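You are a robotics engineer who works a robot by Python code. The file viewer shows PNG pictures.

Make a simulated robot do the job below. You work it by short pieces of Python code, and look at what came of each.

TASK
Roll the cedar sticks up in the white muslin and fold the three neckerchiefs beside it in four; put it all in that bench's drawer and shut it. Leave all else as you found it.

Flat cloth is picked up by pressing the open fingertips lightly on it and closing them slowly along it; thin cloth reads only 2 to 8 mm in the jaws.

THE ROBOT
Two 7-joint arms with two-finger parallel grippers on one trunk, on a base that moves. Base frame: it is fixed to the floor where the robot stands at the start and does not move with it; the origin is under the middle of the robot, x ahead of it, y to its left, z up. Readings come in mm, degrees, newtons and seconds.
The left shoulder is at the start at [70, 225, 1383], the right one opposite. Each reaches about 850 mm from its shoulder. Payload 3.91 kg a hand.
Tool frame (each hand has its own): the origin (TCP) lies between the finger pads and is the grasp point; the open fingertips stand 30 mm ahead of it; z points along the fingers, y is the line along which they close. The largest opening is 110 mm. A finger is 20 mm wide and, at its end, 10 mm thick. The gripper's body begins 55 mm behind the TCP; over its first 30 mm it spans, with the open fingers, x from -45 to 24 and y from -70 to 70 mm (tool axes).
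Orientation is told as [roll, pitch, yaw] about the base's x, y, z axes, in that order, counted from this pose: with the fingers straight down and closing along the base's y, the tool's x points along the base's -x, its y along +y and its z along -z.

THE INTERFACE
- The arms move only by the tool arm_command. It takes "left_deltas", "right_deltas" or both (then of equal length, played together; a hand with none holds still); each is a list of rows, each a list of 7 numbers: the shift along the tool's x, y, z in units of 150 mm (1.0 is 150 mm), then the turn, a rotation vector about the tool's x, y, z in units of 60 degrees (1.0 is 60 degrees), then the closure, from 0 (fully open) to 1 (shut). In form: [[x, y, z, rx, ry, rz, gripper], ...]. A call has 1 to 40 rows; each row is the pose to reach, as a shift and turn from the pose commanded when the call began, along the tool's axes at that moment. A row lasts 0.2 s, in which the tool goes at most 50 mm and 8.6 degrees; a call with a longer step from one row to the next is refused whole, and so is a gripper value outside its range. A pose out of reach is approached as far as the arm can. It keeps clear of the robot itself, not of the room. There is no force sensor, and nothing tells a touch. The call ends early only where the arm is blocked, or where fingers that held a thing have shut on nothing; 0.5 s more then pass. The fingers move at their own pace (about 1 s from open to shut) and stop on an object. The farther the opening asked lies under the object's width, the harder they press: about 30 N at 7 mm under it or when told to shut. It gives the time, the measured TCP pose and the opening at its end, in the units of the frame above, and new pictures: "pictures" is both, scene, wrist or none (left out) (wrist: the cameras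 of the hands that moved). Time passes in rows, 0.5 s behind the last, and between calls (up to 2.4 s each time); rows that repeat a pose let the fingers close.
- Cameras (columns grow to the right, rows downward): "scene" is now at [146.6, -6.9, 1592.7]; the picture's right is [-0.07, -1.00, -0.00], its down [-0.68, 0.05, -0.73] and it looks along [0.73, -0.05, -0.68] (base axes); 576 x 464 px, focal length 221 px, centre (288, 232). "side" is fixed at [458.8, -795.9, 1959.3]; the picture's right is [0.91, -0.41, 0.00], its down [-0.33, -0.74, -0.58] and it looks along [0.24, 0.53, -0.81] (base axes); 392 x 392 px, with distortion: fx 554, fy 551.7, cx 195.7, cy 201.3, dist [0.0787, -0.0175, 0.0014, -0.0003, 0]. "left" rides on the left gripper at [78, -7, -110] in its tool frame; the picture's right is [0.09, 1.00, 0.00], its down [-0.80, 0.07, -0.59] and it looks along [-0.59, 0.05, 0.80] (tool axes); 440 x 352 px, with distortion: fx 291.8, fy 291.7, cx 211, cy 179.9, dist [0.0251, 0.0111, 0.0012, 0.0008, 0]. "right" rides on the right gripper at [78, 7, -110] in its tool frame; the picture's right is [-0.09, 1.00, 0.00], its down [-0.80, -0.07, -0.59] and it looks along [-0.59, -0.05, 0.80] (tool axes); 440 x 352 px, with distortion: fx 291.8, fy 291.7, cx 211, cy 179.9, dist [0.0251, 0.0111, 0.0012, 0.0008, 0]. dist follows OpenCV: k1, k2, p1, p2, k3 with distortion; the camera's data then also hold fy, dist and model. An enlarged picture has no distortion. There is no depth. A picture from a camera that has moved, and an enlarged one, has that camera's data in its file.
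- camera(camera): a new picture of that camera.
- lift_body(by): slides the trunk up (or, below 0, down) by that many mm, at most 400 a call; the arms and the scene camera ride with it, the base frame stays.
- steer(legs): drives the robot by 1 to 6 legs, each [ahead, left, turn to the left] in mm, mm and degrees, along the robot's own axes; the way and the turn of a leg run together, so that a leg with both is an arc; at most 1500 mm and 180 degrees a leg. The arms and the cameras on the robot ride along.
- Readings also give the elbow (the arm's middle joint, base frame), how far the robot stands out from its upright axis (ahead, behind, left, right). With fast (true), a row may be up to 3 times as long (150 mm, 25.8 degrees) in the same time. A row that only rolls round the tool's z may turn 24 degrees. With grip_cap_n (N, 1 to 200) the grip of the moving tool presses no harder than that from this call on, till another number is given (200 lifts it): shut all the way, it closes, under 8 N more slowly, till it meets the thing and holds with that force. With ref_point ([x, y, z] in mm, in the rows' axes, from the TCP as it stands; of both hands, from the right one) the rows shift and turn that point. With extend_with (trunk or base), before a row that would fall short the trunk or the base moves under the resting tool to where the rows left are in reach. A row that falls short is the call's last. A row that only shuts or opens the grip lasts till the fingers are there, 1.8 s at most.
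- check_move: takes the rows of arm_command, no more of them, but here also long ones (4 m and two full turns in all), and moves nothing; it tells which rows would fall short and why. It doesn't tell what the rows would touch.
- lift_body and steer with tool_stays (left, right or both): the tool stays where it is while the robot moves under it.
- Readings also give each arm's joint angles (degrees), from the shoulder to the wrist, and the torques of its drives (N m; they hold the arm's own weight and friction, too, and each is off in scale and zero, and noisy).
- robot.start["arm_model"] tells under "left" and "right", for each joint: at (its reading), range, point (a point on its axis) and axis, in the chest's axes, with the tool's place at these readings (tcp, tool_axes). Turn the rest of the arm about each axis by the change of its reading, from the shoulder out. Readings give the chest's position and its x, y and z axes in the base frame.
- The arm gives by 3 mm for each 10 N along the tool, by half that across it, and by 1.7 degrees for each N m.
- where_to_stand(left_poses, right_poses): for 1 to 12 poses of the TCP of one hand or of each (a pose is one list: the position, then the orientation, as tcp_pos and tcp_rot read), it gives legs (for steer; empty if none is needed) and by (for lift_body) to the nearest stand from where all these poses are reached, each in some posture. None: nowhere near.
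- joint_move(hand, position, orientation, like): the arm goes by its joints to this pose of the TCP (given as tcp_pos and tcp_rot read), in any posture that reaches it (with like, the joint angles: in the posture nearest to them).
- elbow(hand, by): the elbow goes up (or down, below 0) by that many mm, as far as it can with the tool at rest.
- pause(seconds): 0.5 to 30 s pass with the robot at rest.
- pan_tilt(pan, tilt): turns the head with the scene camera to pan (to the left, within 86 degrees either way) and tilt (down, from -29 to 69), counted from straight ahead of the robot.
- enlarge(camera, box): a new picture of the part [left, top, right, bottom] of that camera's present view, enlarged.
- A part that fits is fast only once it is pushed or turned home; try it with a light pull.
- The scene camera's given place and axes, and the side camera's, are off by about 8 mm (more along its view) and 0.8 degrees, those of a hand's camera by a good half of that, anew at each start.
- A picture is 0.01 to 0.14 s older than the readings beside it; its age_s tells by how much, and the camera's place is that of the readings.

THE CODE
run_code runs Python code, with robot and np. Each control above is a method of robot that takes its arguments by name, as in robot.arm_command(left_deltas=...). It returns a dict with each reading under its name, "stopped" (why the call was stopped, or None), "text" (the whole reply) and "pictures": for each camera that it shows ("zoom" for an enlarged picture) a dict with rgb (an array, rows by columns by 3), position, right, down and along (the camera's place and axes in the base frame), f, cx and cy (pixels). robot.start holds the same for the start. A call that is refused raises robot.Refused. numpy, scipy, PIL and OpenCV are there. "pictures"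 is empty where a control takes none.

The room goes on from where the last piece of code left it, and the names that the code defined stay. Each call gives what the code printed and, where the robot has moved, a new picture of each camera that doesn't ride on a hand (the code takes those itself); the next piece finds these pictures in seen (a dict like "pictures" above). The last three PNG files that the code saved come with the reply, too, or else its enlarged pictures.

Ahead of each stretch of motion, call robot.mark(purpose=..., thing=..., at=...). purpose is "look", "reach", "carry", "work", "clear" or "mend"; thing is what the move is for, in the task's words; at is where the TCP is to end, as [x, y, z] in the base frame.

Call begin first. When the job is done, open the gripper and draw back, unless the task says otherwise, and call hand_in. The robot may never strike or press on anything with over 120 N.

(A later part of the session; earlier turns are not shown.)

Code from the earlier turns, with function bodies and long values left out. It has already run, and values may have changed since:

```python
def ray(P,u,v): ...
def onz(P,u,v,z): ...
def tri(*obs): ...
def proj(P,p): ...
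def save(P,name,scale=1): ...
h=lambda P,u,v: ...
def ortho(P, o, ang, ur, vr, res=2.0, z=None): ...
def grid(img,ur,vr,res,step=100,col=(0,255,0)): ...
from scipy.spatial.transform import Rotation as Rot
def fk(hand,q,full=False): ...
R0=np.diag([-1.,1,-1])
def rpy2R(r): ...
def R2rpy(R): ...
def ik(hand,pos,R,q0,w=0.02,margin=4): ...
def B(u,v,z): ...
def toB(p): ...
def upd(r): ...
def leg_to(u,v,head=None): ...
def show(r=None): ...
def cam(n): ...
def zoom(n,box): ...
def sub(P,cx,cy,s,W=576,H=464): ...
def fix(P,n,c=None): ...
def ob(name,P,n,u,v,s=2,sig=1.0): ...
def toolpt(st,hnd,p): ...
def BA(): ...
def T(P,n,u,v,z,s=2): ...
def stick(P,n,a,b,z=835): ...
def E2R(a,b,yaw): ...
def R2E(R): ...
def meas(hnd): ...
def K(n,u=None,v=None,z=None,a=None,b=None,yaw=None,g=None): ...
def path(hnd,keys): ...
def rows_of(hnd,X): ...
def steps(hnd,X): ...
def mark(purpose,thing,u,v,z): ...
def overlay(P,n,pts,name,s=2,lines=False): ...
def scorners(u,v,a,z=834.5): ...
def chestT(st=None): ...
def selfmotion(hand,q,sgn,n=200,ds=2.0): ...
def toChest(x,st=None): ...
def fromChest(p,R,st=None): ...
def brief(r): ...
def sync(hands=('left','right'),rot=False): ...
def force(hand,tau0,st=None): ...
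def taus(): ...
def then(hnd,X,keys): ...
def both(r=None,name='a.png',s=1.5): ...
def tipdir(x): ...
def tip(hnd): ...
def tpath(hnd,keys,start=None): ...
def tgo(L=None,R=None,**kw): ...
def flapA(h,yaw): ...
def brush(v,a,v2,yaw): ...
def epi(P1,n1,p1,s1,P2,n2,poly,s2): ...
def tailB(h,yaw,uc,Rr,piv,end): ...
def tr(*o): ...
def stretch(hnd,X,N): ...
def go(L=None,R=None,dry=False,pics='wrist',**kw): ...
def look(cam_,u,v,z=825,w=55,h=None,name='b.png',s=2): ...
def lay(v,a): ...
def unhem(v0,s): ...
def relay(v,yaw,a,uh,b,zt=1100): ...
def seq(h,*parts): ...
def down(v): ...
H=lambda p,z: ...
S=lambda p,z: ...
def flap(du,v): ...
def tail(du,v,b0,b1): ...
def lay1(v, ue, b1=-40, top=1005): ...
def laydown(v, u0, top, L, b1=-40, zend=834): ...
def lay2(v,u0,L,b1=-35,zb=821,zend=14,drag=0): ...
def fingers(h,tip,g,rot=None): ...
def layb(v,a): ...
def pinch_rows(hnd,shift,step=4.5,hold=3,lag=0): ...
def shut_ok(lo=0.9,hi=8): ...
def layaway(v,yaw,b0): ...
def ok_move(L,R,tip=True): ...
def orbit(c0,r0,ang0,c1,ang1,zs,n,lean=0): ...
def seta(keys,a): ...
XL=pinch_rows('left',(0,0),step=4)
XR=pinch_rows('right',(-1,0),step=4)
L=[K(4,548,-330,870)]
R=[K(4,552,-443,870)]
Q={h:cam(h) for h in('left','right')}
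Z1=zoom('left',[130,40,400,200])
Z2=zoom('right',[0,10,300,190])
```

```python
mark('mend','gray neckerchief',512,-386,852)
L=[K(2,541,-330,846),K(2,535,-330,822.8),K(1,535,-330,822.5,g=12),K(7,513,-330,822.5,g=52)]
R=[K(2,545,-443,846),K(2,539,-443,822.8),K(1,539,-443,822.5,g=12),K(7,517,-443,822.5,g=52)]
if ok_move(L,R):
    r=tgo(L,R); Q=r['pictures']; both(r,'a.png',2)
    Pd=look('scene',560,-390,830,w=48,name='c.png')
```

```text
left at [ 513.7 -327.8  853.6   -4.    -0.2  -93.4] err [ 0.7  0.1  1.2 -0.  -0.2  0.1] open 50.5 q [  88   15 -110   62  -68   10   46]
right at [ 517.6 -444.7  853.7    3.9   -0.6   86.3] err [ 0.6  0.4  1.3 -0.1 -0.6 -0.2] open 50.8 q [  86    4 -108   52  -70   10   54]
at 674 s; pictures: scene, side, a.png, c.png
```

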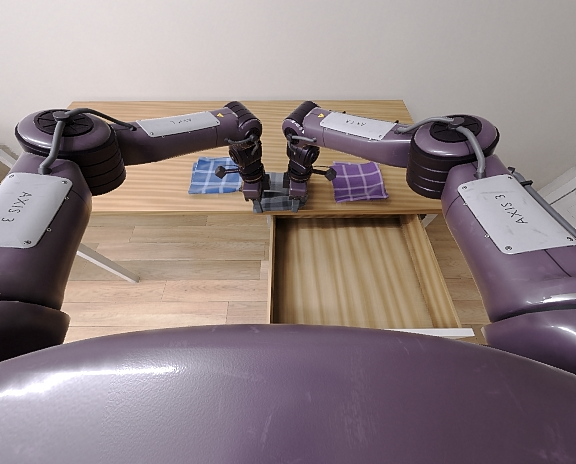

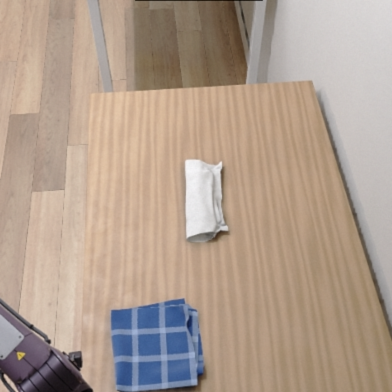

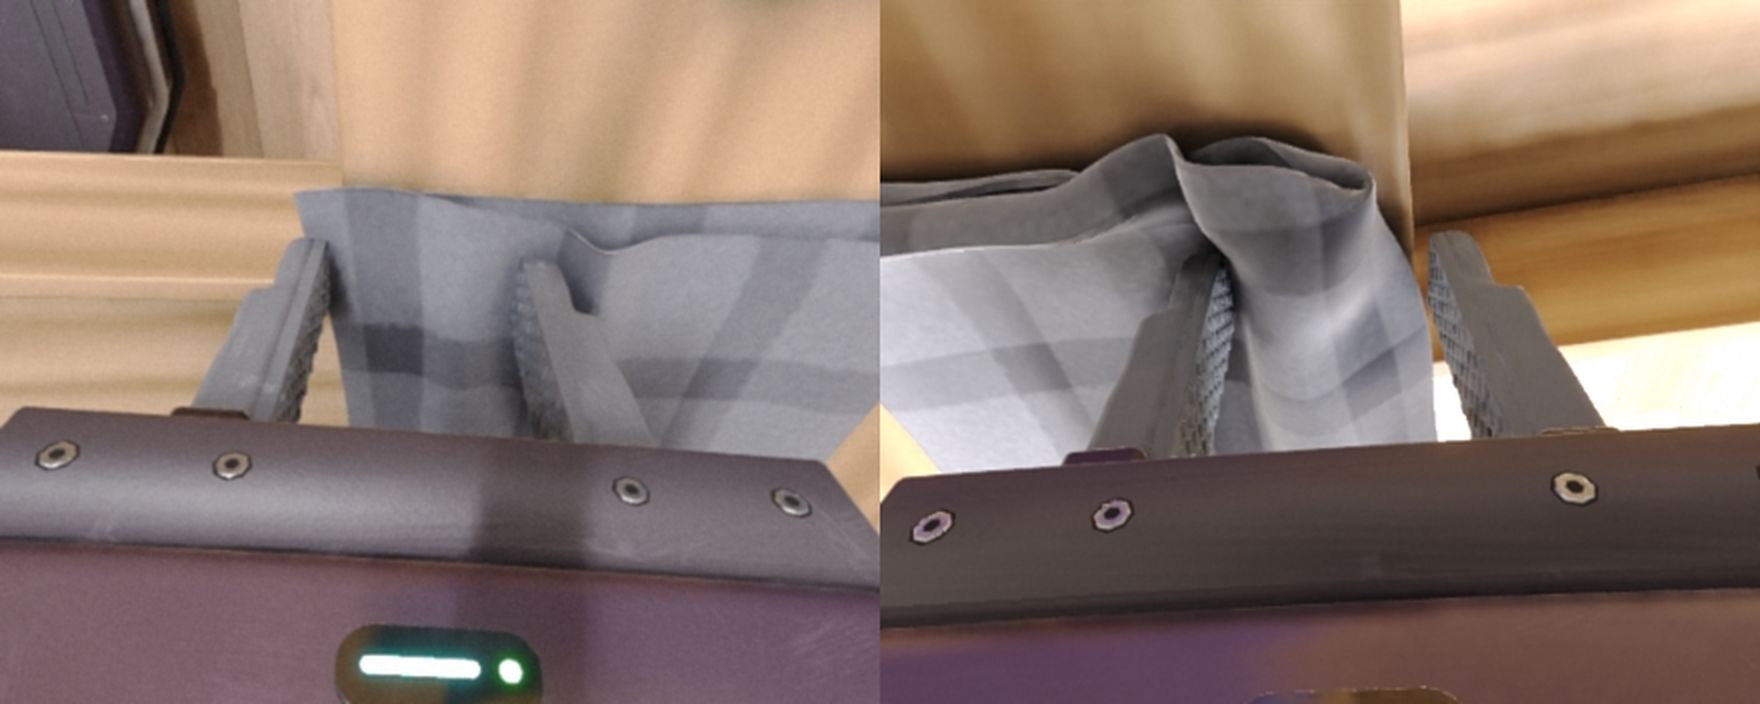

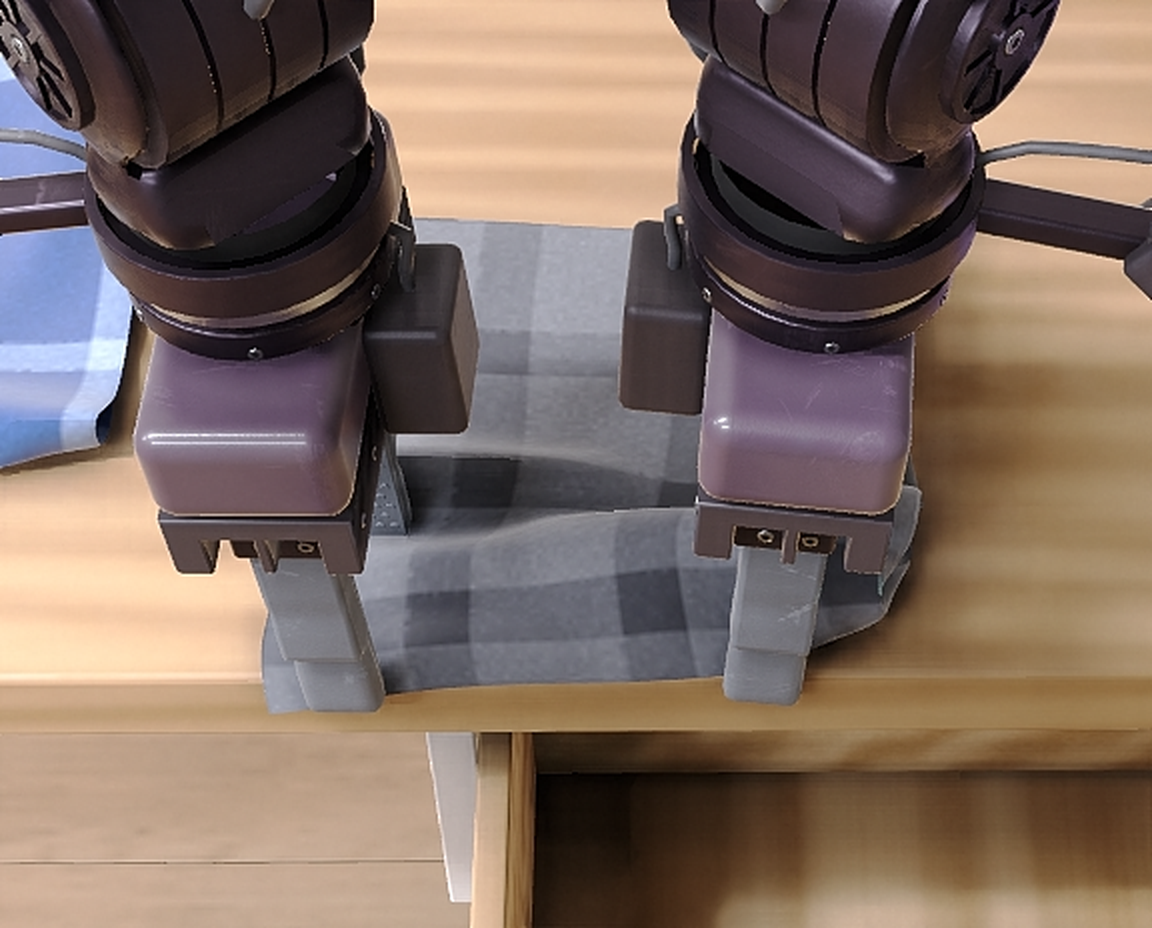

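```python
mark('work','gray neckerchief',478,-386,853)
L=[K(5,481,-330,822.5,g=62),K(2,476,-330,848,g=62)]
R=[K(5,477,-443,822.5,g=62),K(2,472,-443,848,g=62)]
if ok_move(L,R):
    r=tgo(L,R); Q=r['pictures']; both(r,'a.png',2)
    Pd=look('scene',530,-390,830,w=48,name='c.png')
```

```text
left at [ 475.7 -327.9  876.9   -4.2    0.   -93.4] err [-0.3  0.  -1.  -0.2  0.   0.1] open 61.7 q [  91   21 -108   77  -69    7   53]
right at [ 470.3 -445.2  876.9    4.1    0.    86.3] err [-1.7 -0.1 -1.   0.1  0.  -0.2] open 62.0 q [  89   12 -104   71  -72    5   64]
at 676 s; pictures: scene, side, a.png, c.png
```

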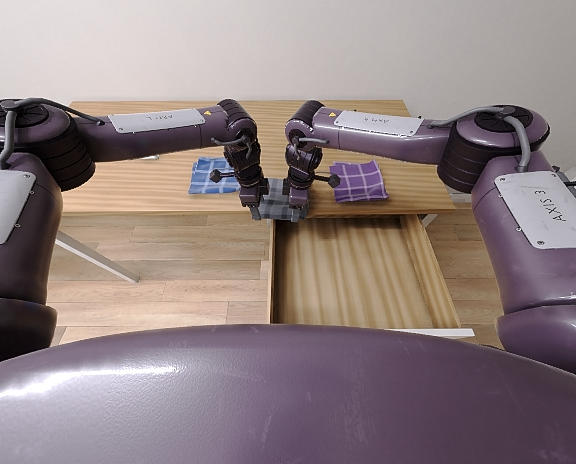

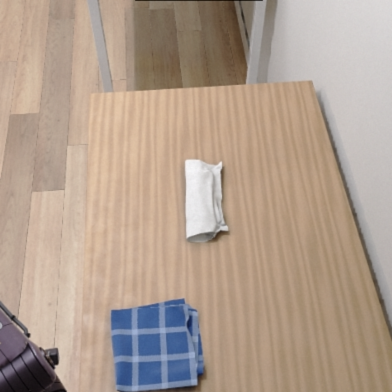

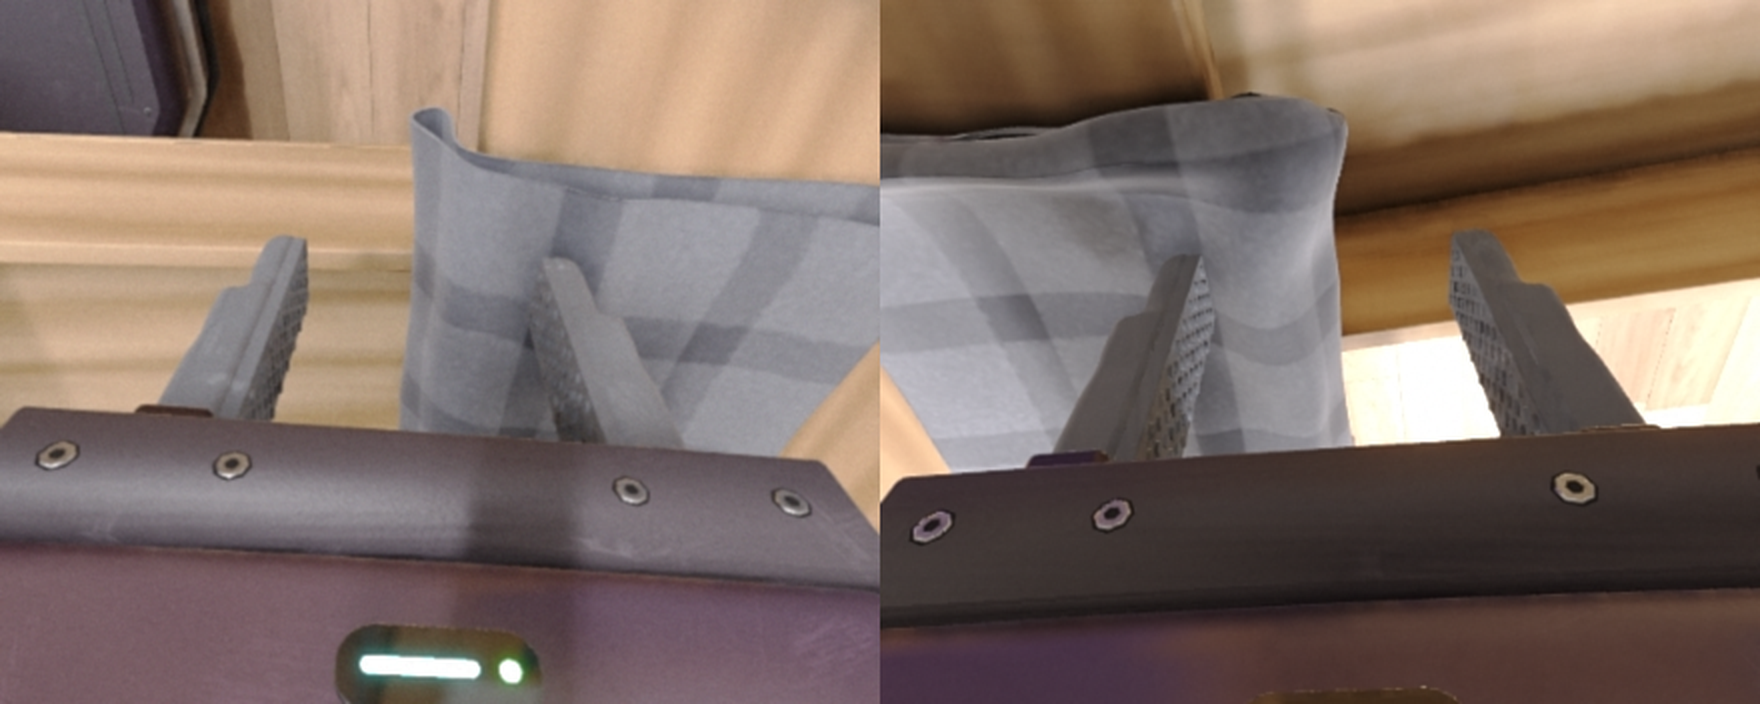

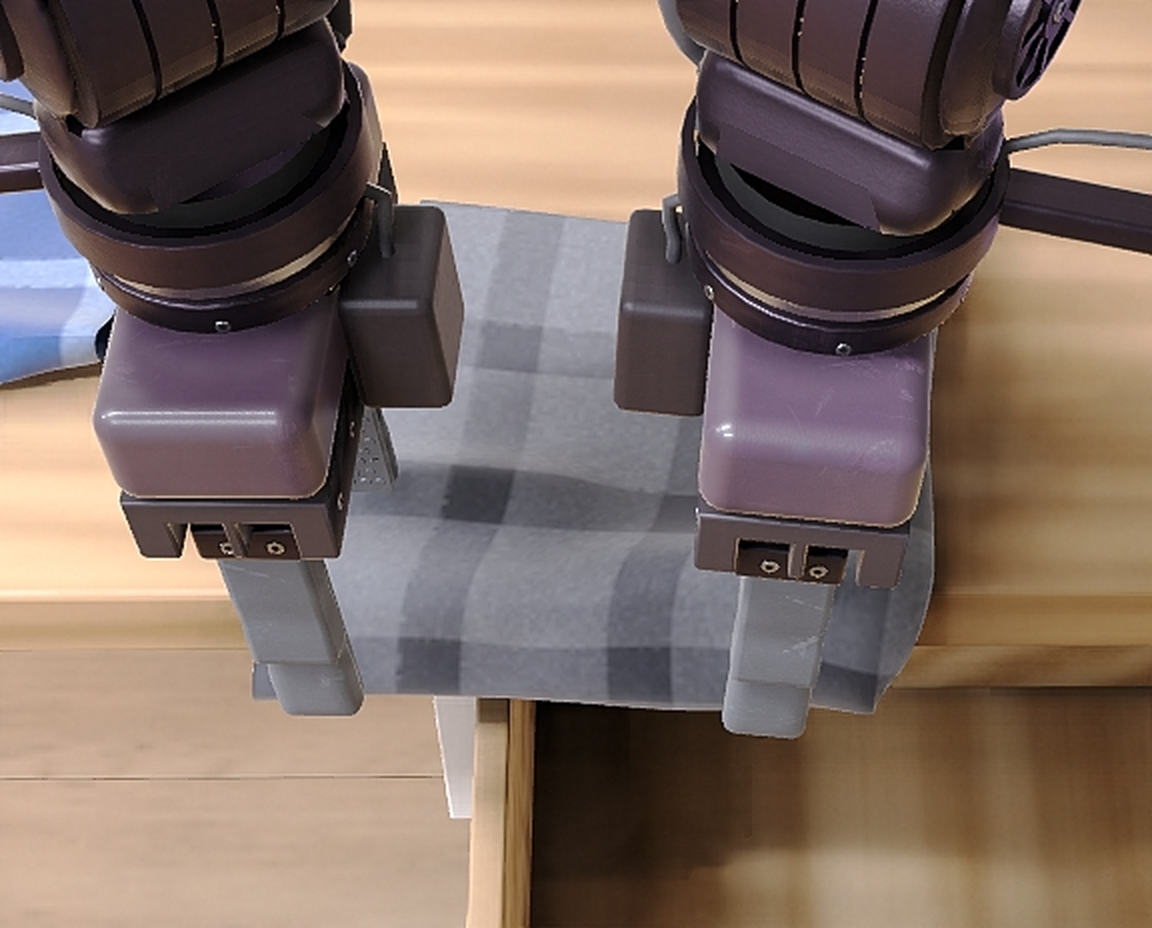

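```python
print(tr((Q['left'],'left',414,114,2),(Pd,'scene',252,696,2)))
print(tr((Q['left'],'left',440,110,2),(Pd,'scene',254,696,2)))
print(tr((Q['right'],'right',1346-880,120,2),(Pd,'scene',875,712,2)))
print(tr((Q['left'],'left',414,272,2),(Pd,'scene',428,690,2)))
print(tr((Q['right'],'right',1338-880,352,2),(Pd,'scene',640,695,2)))
save(zoom('left',[160,20,300,132]),'a.png',2)
```

```text
(array([ 472.1, -299.5,  803.6]), array([1.4, 1.4]))
(array([ 479. , -299.4,  795.3]), array([3., 3.]))
(array([ 460.8, -470.5,  812.6]), array([0.2, 0.2]))
(array([ 472.2, -349.5,  809.1]), array([2.8, 2.8]))
(array([ 467.2, -402.9,  821.2]), array([7., 7.]))
at 676 s; pictures: a.png
```

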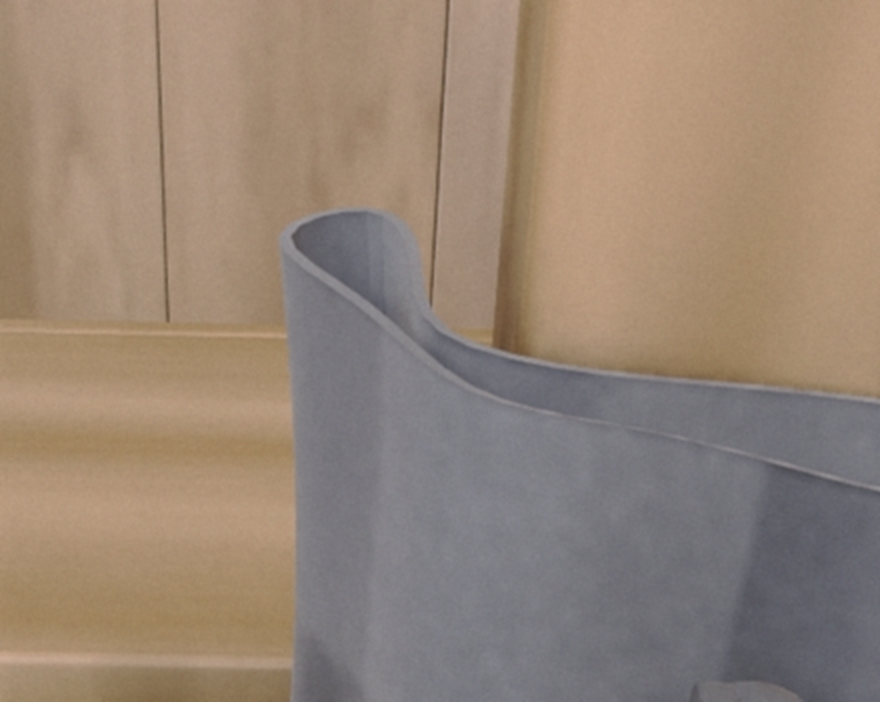

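```python
def tool2B(h,p,c=None):
    c=meas(h) if c is None else c
    return c[:3]+E2R(*c[3:6])@np.array(p,float)
pc=tool2B('left',[78,-7,-110]); print(pc)
Pe=look('scene',*pc,w=40,name='a.png')
pts=[tool2B('left',[x,-7,z]) for x in(60,80,100,120) for z in(-90,-110,-130,-150)]
overlay(Pe,'scene',pts,'a.png',2)
pc=tool2B('right',[78,7,-110])
Pf=look('scene',*pc,w=40,name='b.png')
pts=[tool2B('right',[x,7,z]) for x in(60,80,100,120) for z in(-90,-110,-130,-150)]
overlay(Pf,'scene',pts,'b.png',2)
```

```text
[ 473.5 -241.8  980.9]
at 676 s; pictures: a.png, b.png
```

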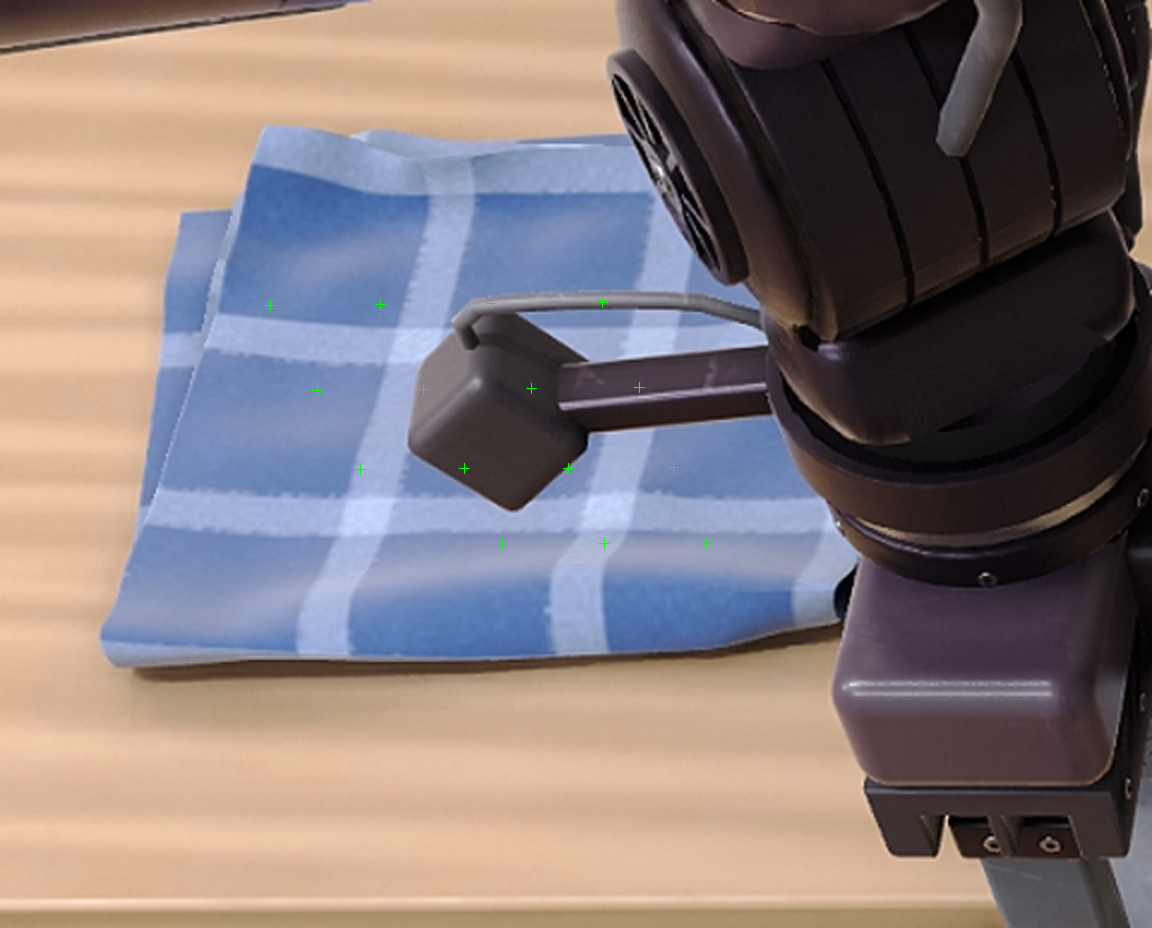

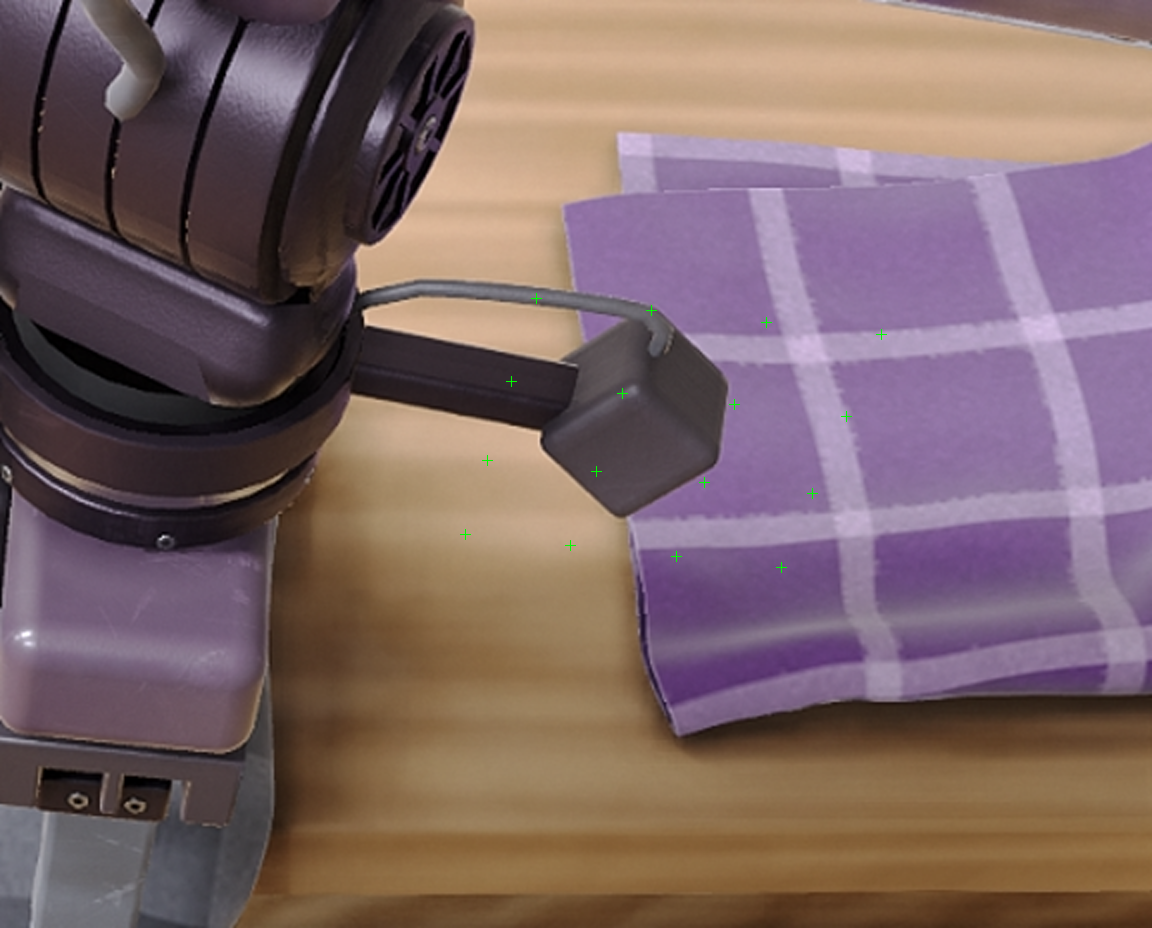

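```python
def ori(h,b,lean=3,dyaw=0):
    s=-1 if h=='left' else 1
    R=Rot.from_euler('ZYXZ'[:3],[dyaw,b,s*lean],degrees=True).as_matrix()@Rot.from_euler('z',s*90,degrees=True).as_matrix()@R0
    return R2E(R)
def KC(h,n,u,v,z,b,g=None,lean=3,dyaw=0):
    a,bb,y=ori(h,b,lean,dyaw); return K(n,u,v,z,a,bb,y,g)
def KN(h,n,u,v,z,b,g,gc=None,lean=3,dyaw=0):
    # (u,z): inner tip of the near (lower) finger
    c=np.array([np.cos(np.radians(b)),-np.sin(np.radians(b))])*g/2
    return KC(h,n,u+c[0],v,z+c[1],b,g if gc is None else gc,lean,dyaw)
print(ori('left',-60),ori('right',-60),ori('left',0,4,-3.5))
def swing(h,v,ue=489,dyaw=0): return [KN(h,4,ue-49,v,816,-25,74,dyaw=dyaw),KN(h,3,ue-29,v,785,-48,78,dyaw=dyaw),KN(h,3,ue,v,779,-60,78,dyaw=dyaw)]
L=swing('left',-327); R=swing('right',-448)
mark('reach','gray neckerchief',482,-387,828)
if ok_move(L,R):
    r=tgo(L,R); Q=r['pictures']; both(r,'a.png',2)
    Pd=look('scene',530,-390,830,w=60,name='c.png')
```

```text
[ -6.  -59.9 -95.2] [  6.  -59.9  95.2] [ -4.    0.2 -93.5]
stretched to 11
left at [ 483.1 -326.3  825.8   -5.7  -59.6  -95.1] err [ 0.6 -0.9 -2.   0.2  0.2  0. ] open 76.9 q [  88   23 -140  101    0  -64   44]
right at [ 482.9 -449.3  827.1    5.5  -59.8   94.6] err [ 0.3  0.3 -0.7 -0.4  0.1 -0.6] open 77.2 q [  87   12 -134   96  -23  -65   66]
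at 680 s; pictures: scene, side, a.png, c.png
```

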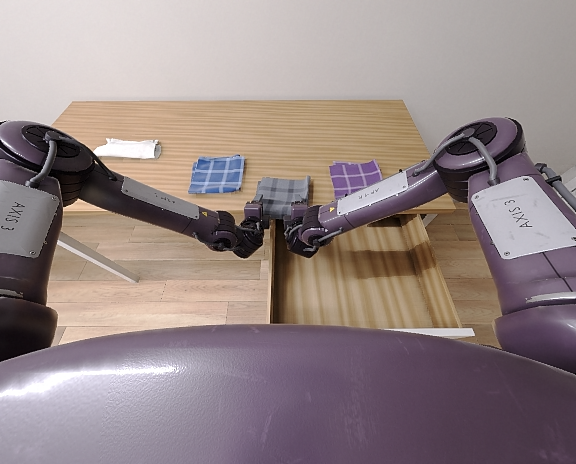

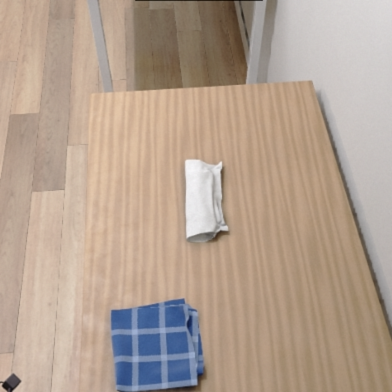

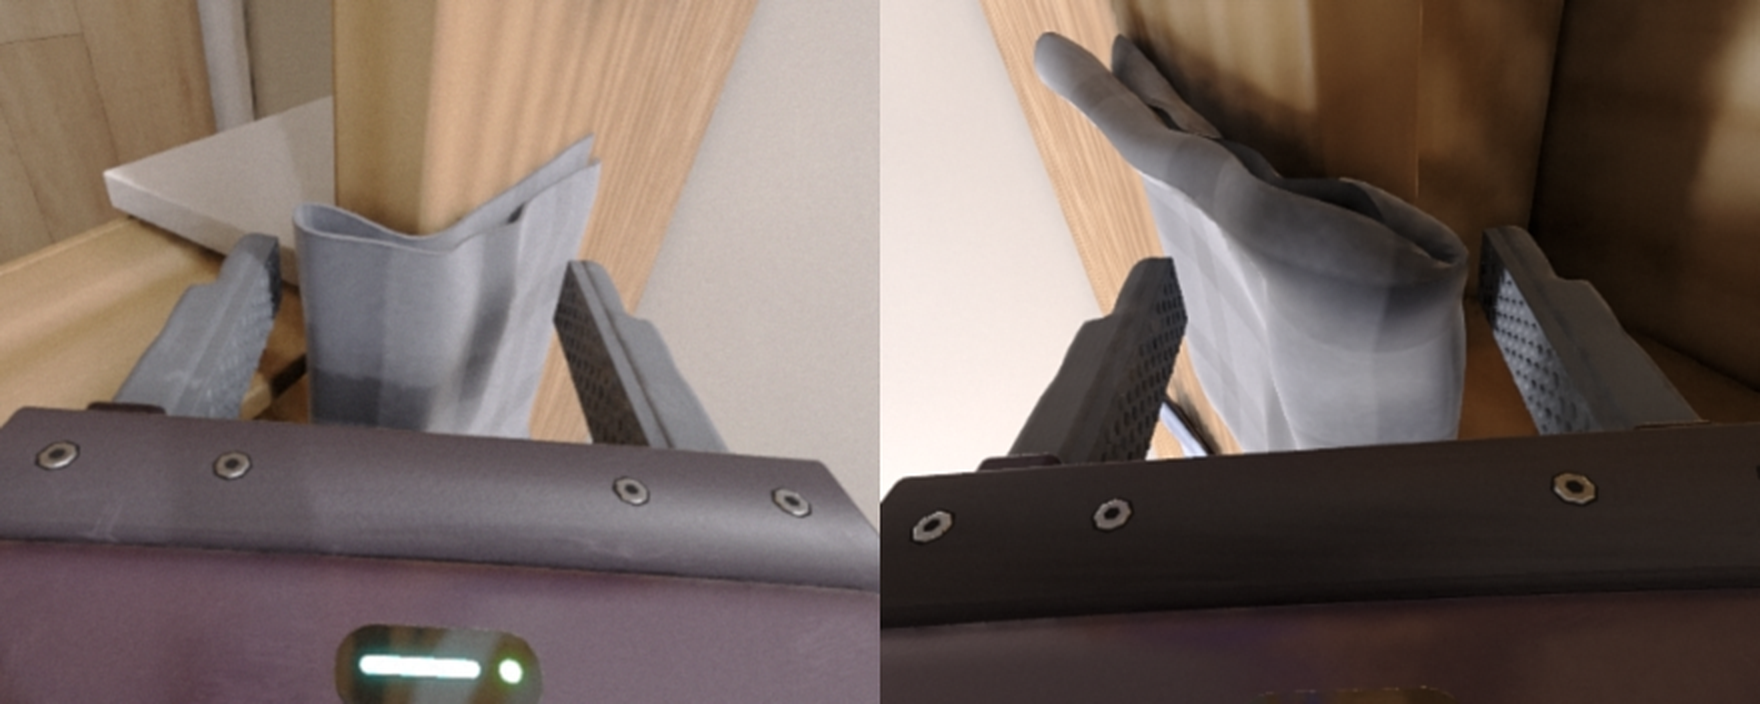

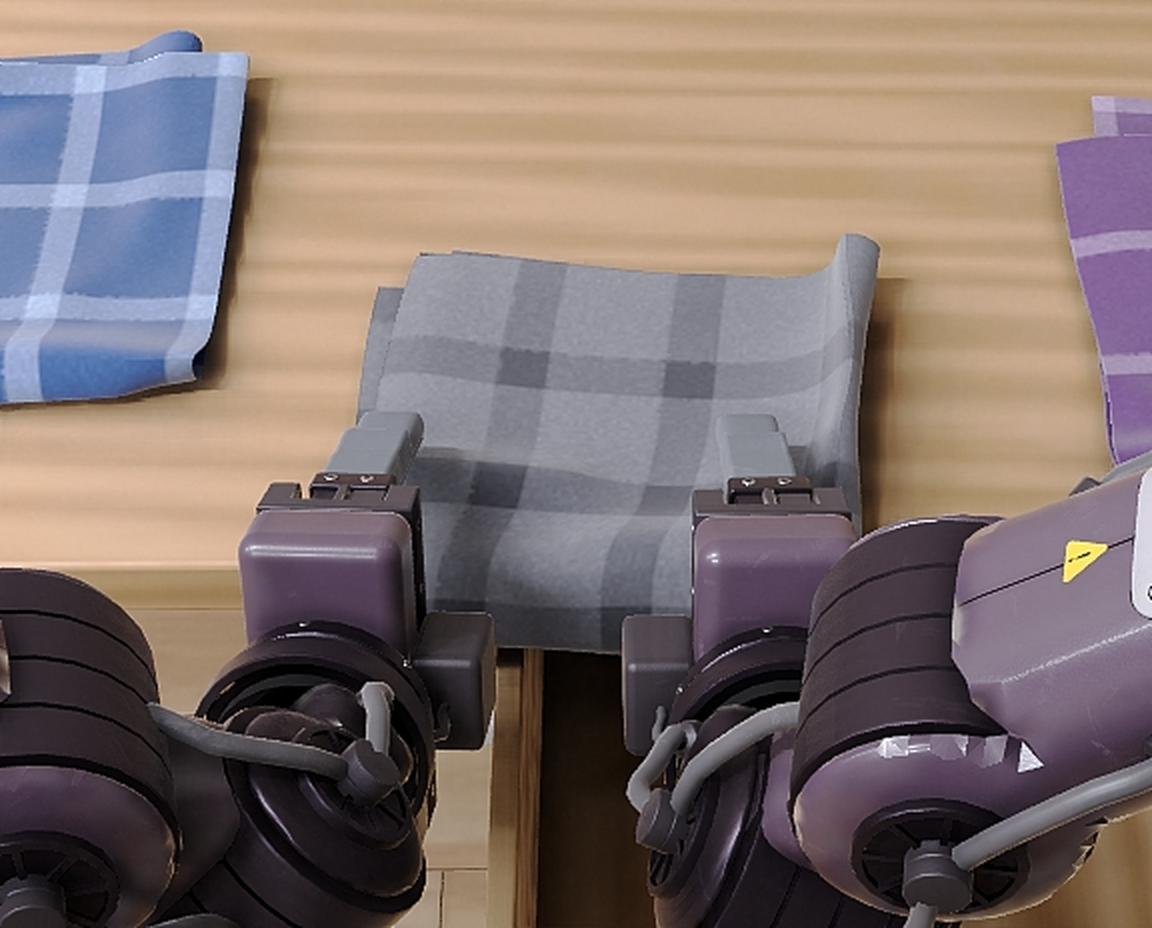

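```python
def clampk(h,v,ue=489,dyaw=0): return [KN(h,4,ue,v,804,-60,54,dyaw=dyaw),KN(h,5,ue-2,v,818,-60,14,dyaw=dyaw),KN(h,1,ue-2,v,820,-60,6,gc=0,dyaw=dyaw),KN(h,2,ue-2,v,820,-60,6,gc=0,dyaw=dyaw)]
L=clampk('left',-327); R=clampk('right',-448)
mark('work','gray neckerchief',463,-387,838)
if ok_move(L,R):
    r=tgo(L,R); shut_ok(1.5,9); both(None,'a.png',2)
    Pd=look('scene',530,-390,830,w=60,name='c.png')
```

```text
left at [ 462.8 -326.   836.3   -6.2  -60.1  -95.2] err [ 0.2 -0.6 -1.3 -0.2 -0.3 -0. ] open 10.6 q [  90   24 -142  106    2  -67   44]
right at [ 463.6 -448.8  838.7    5.8  -60.    94.8] err [ 1.   0.8  1.1 -0.2 -0.2 -0.4] open 5.3 q [  87   14 -132  100  -25  -69   66]
jaws [10.6, 5.3]
at 683 s; pictures: scene, side, a.png, c.png
```

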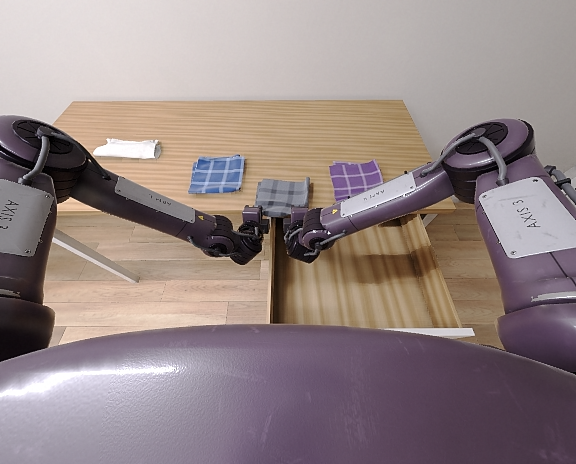

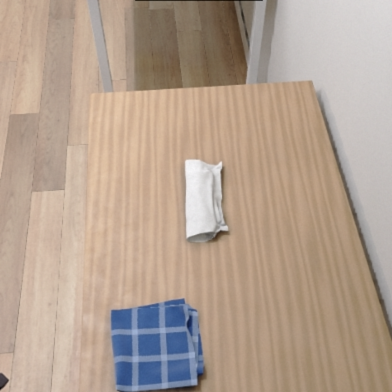

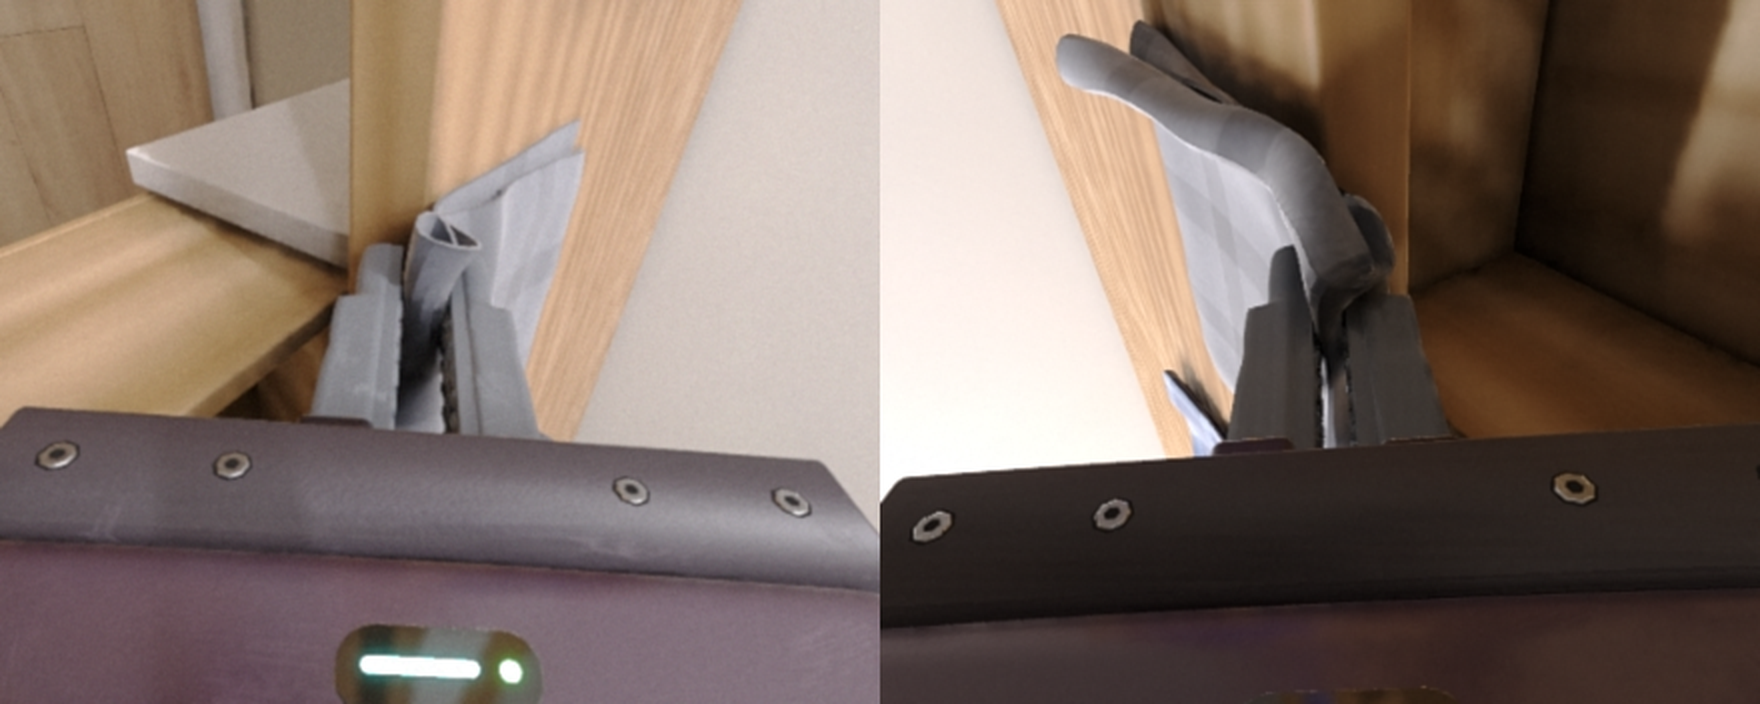

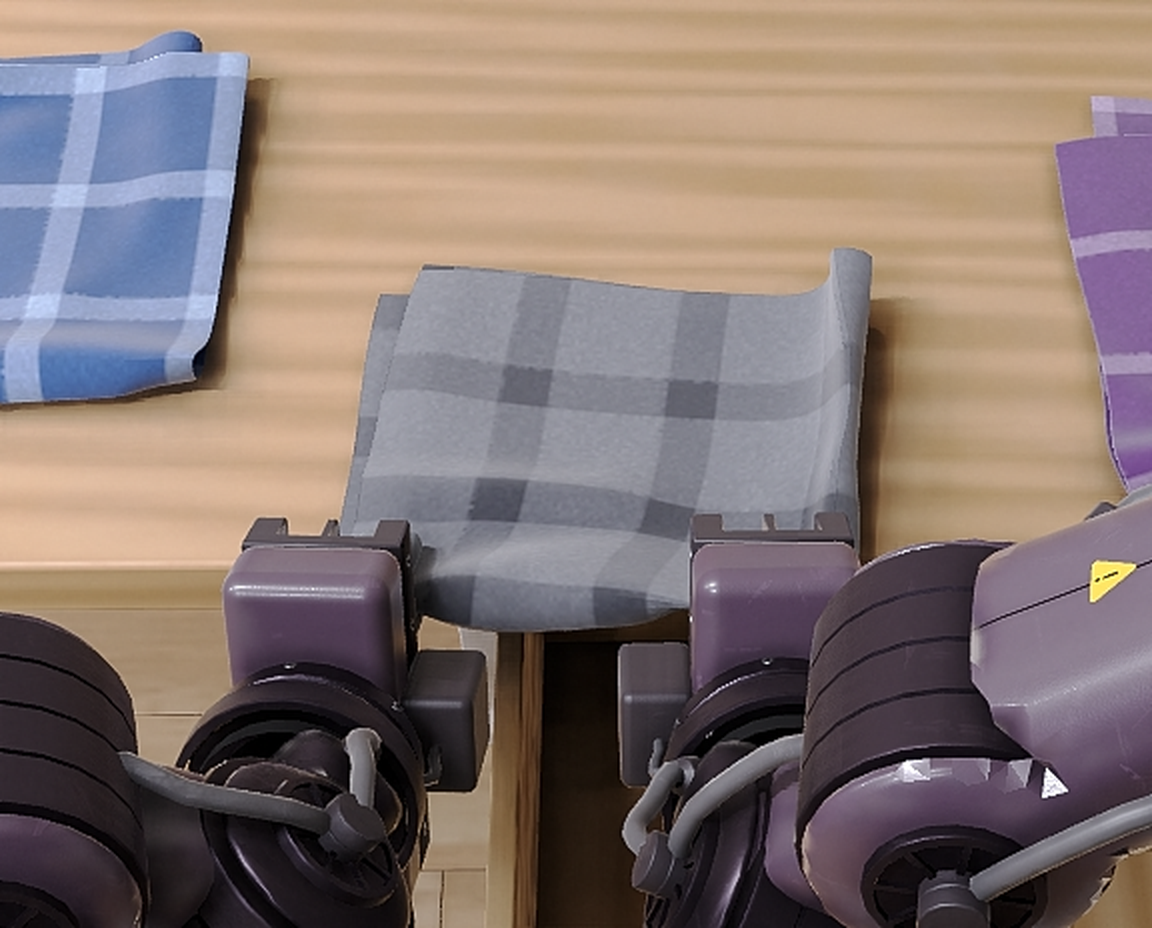

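```python
save(zoom('left',[160,70,290,220]),'a.png',2); save(zoom('right',[150,60,300,220]),'b.png',2)
```

```text
at 683 s; pictures: a.png, b.png
```

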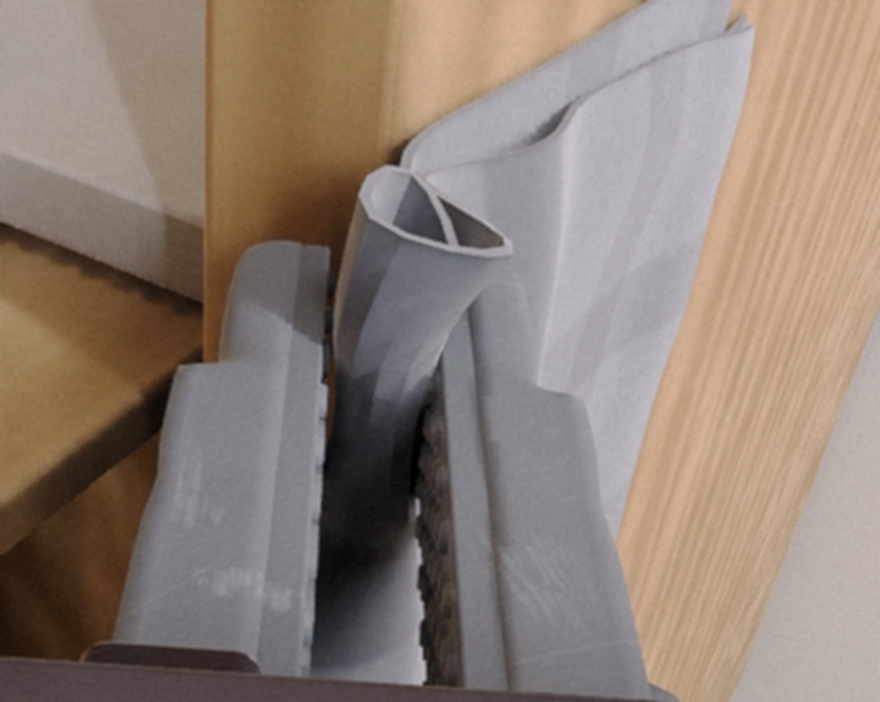

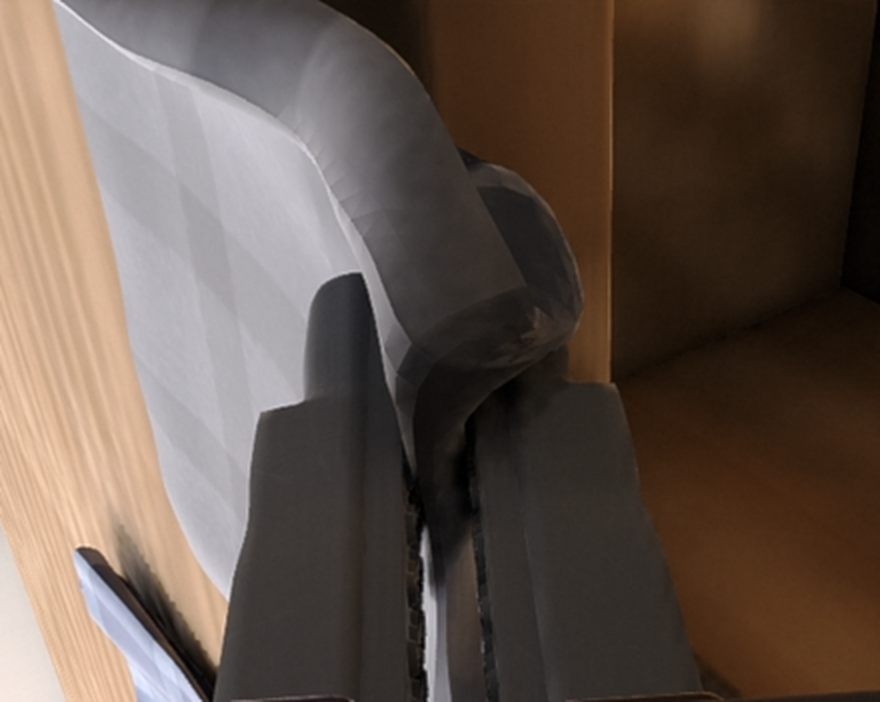

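```python
mark('carry','gray neckerchief',470,-387,920)
L=[KC('left',5,490,-327,895,-45)]; R=[KC('right',5,490,-448,895,-45)]
if ok_move(L,R):
    r=tgo(L,R); shut_ok(1.5,12); both(r,'a.png',2)
    Pd=look('scene',530,-390,850,w=60,name='c.png')
```

```text
left at [ 469.  -325.6  914.6   -4.6  -44.9  -93.2] err [ 0.2 -0.2 -1.6 -0.4  0.1 -0.2] open 9.9 q [  83   39 -103  112  -50  -52   56]
right at [ 469.2 -449.4  915.3    4.1  -45.1   92.5] err [ 0.4  0.1 -0.9 -0.1 -0.2 -0.4] open 4.6 q [  87   24 -106  106  -59  -51   72]
jaws [9.9, 4.6]
at 684 s; pictures: scene, side, a.png, c.png
```

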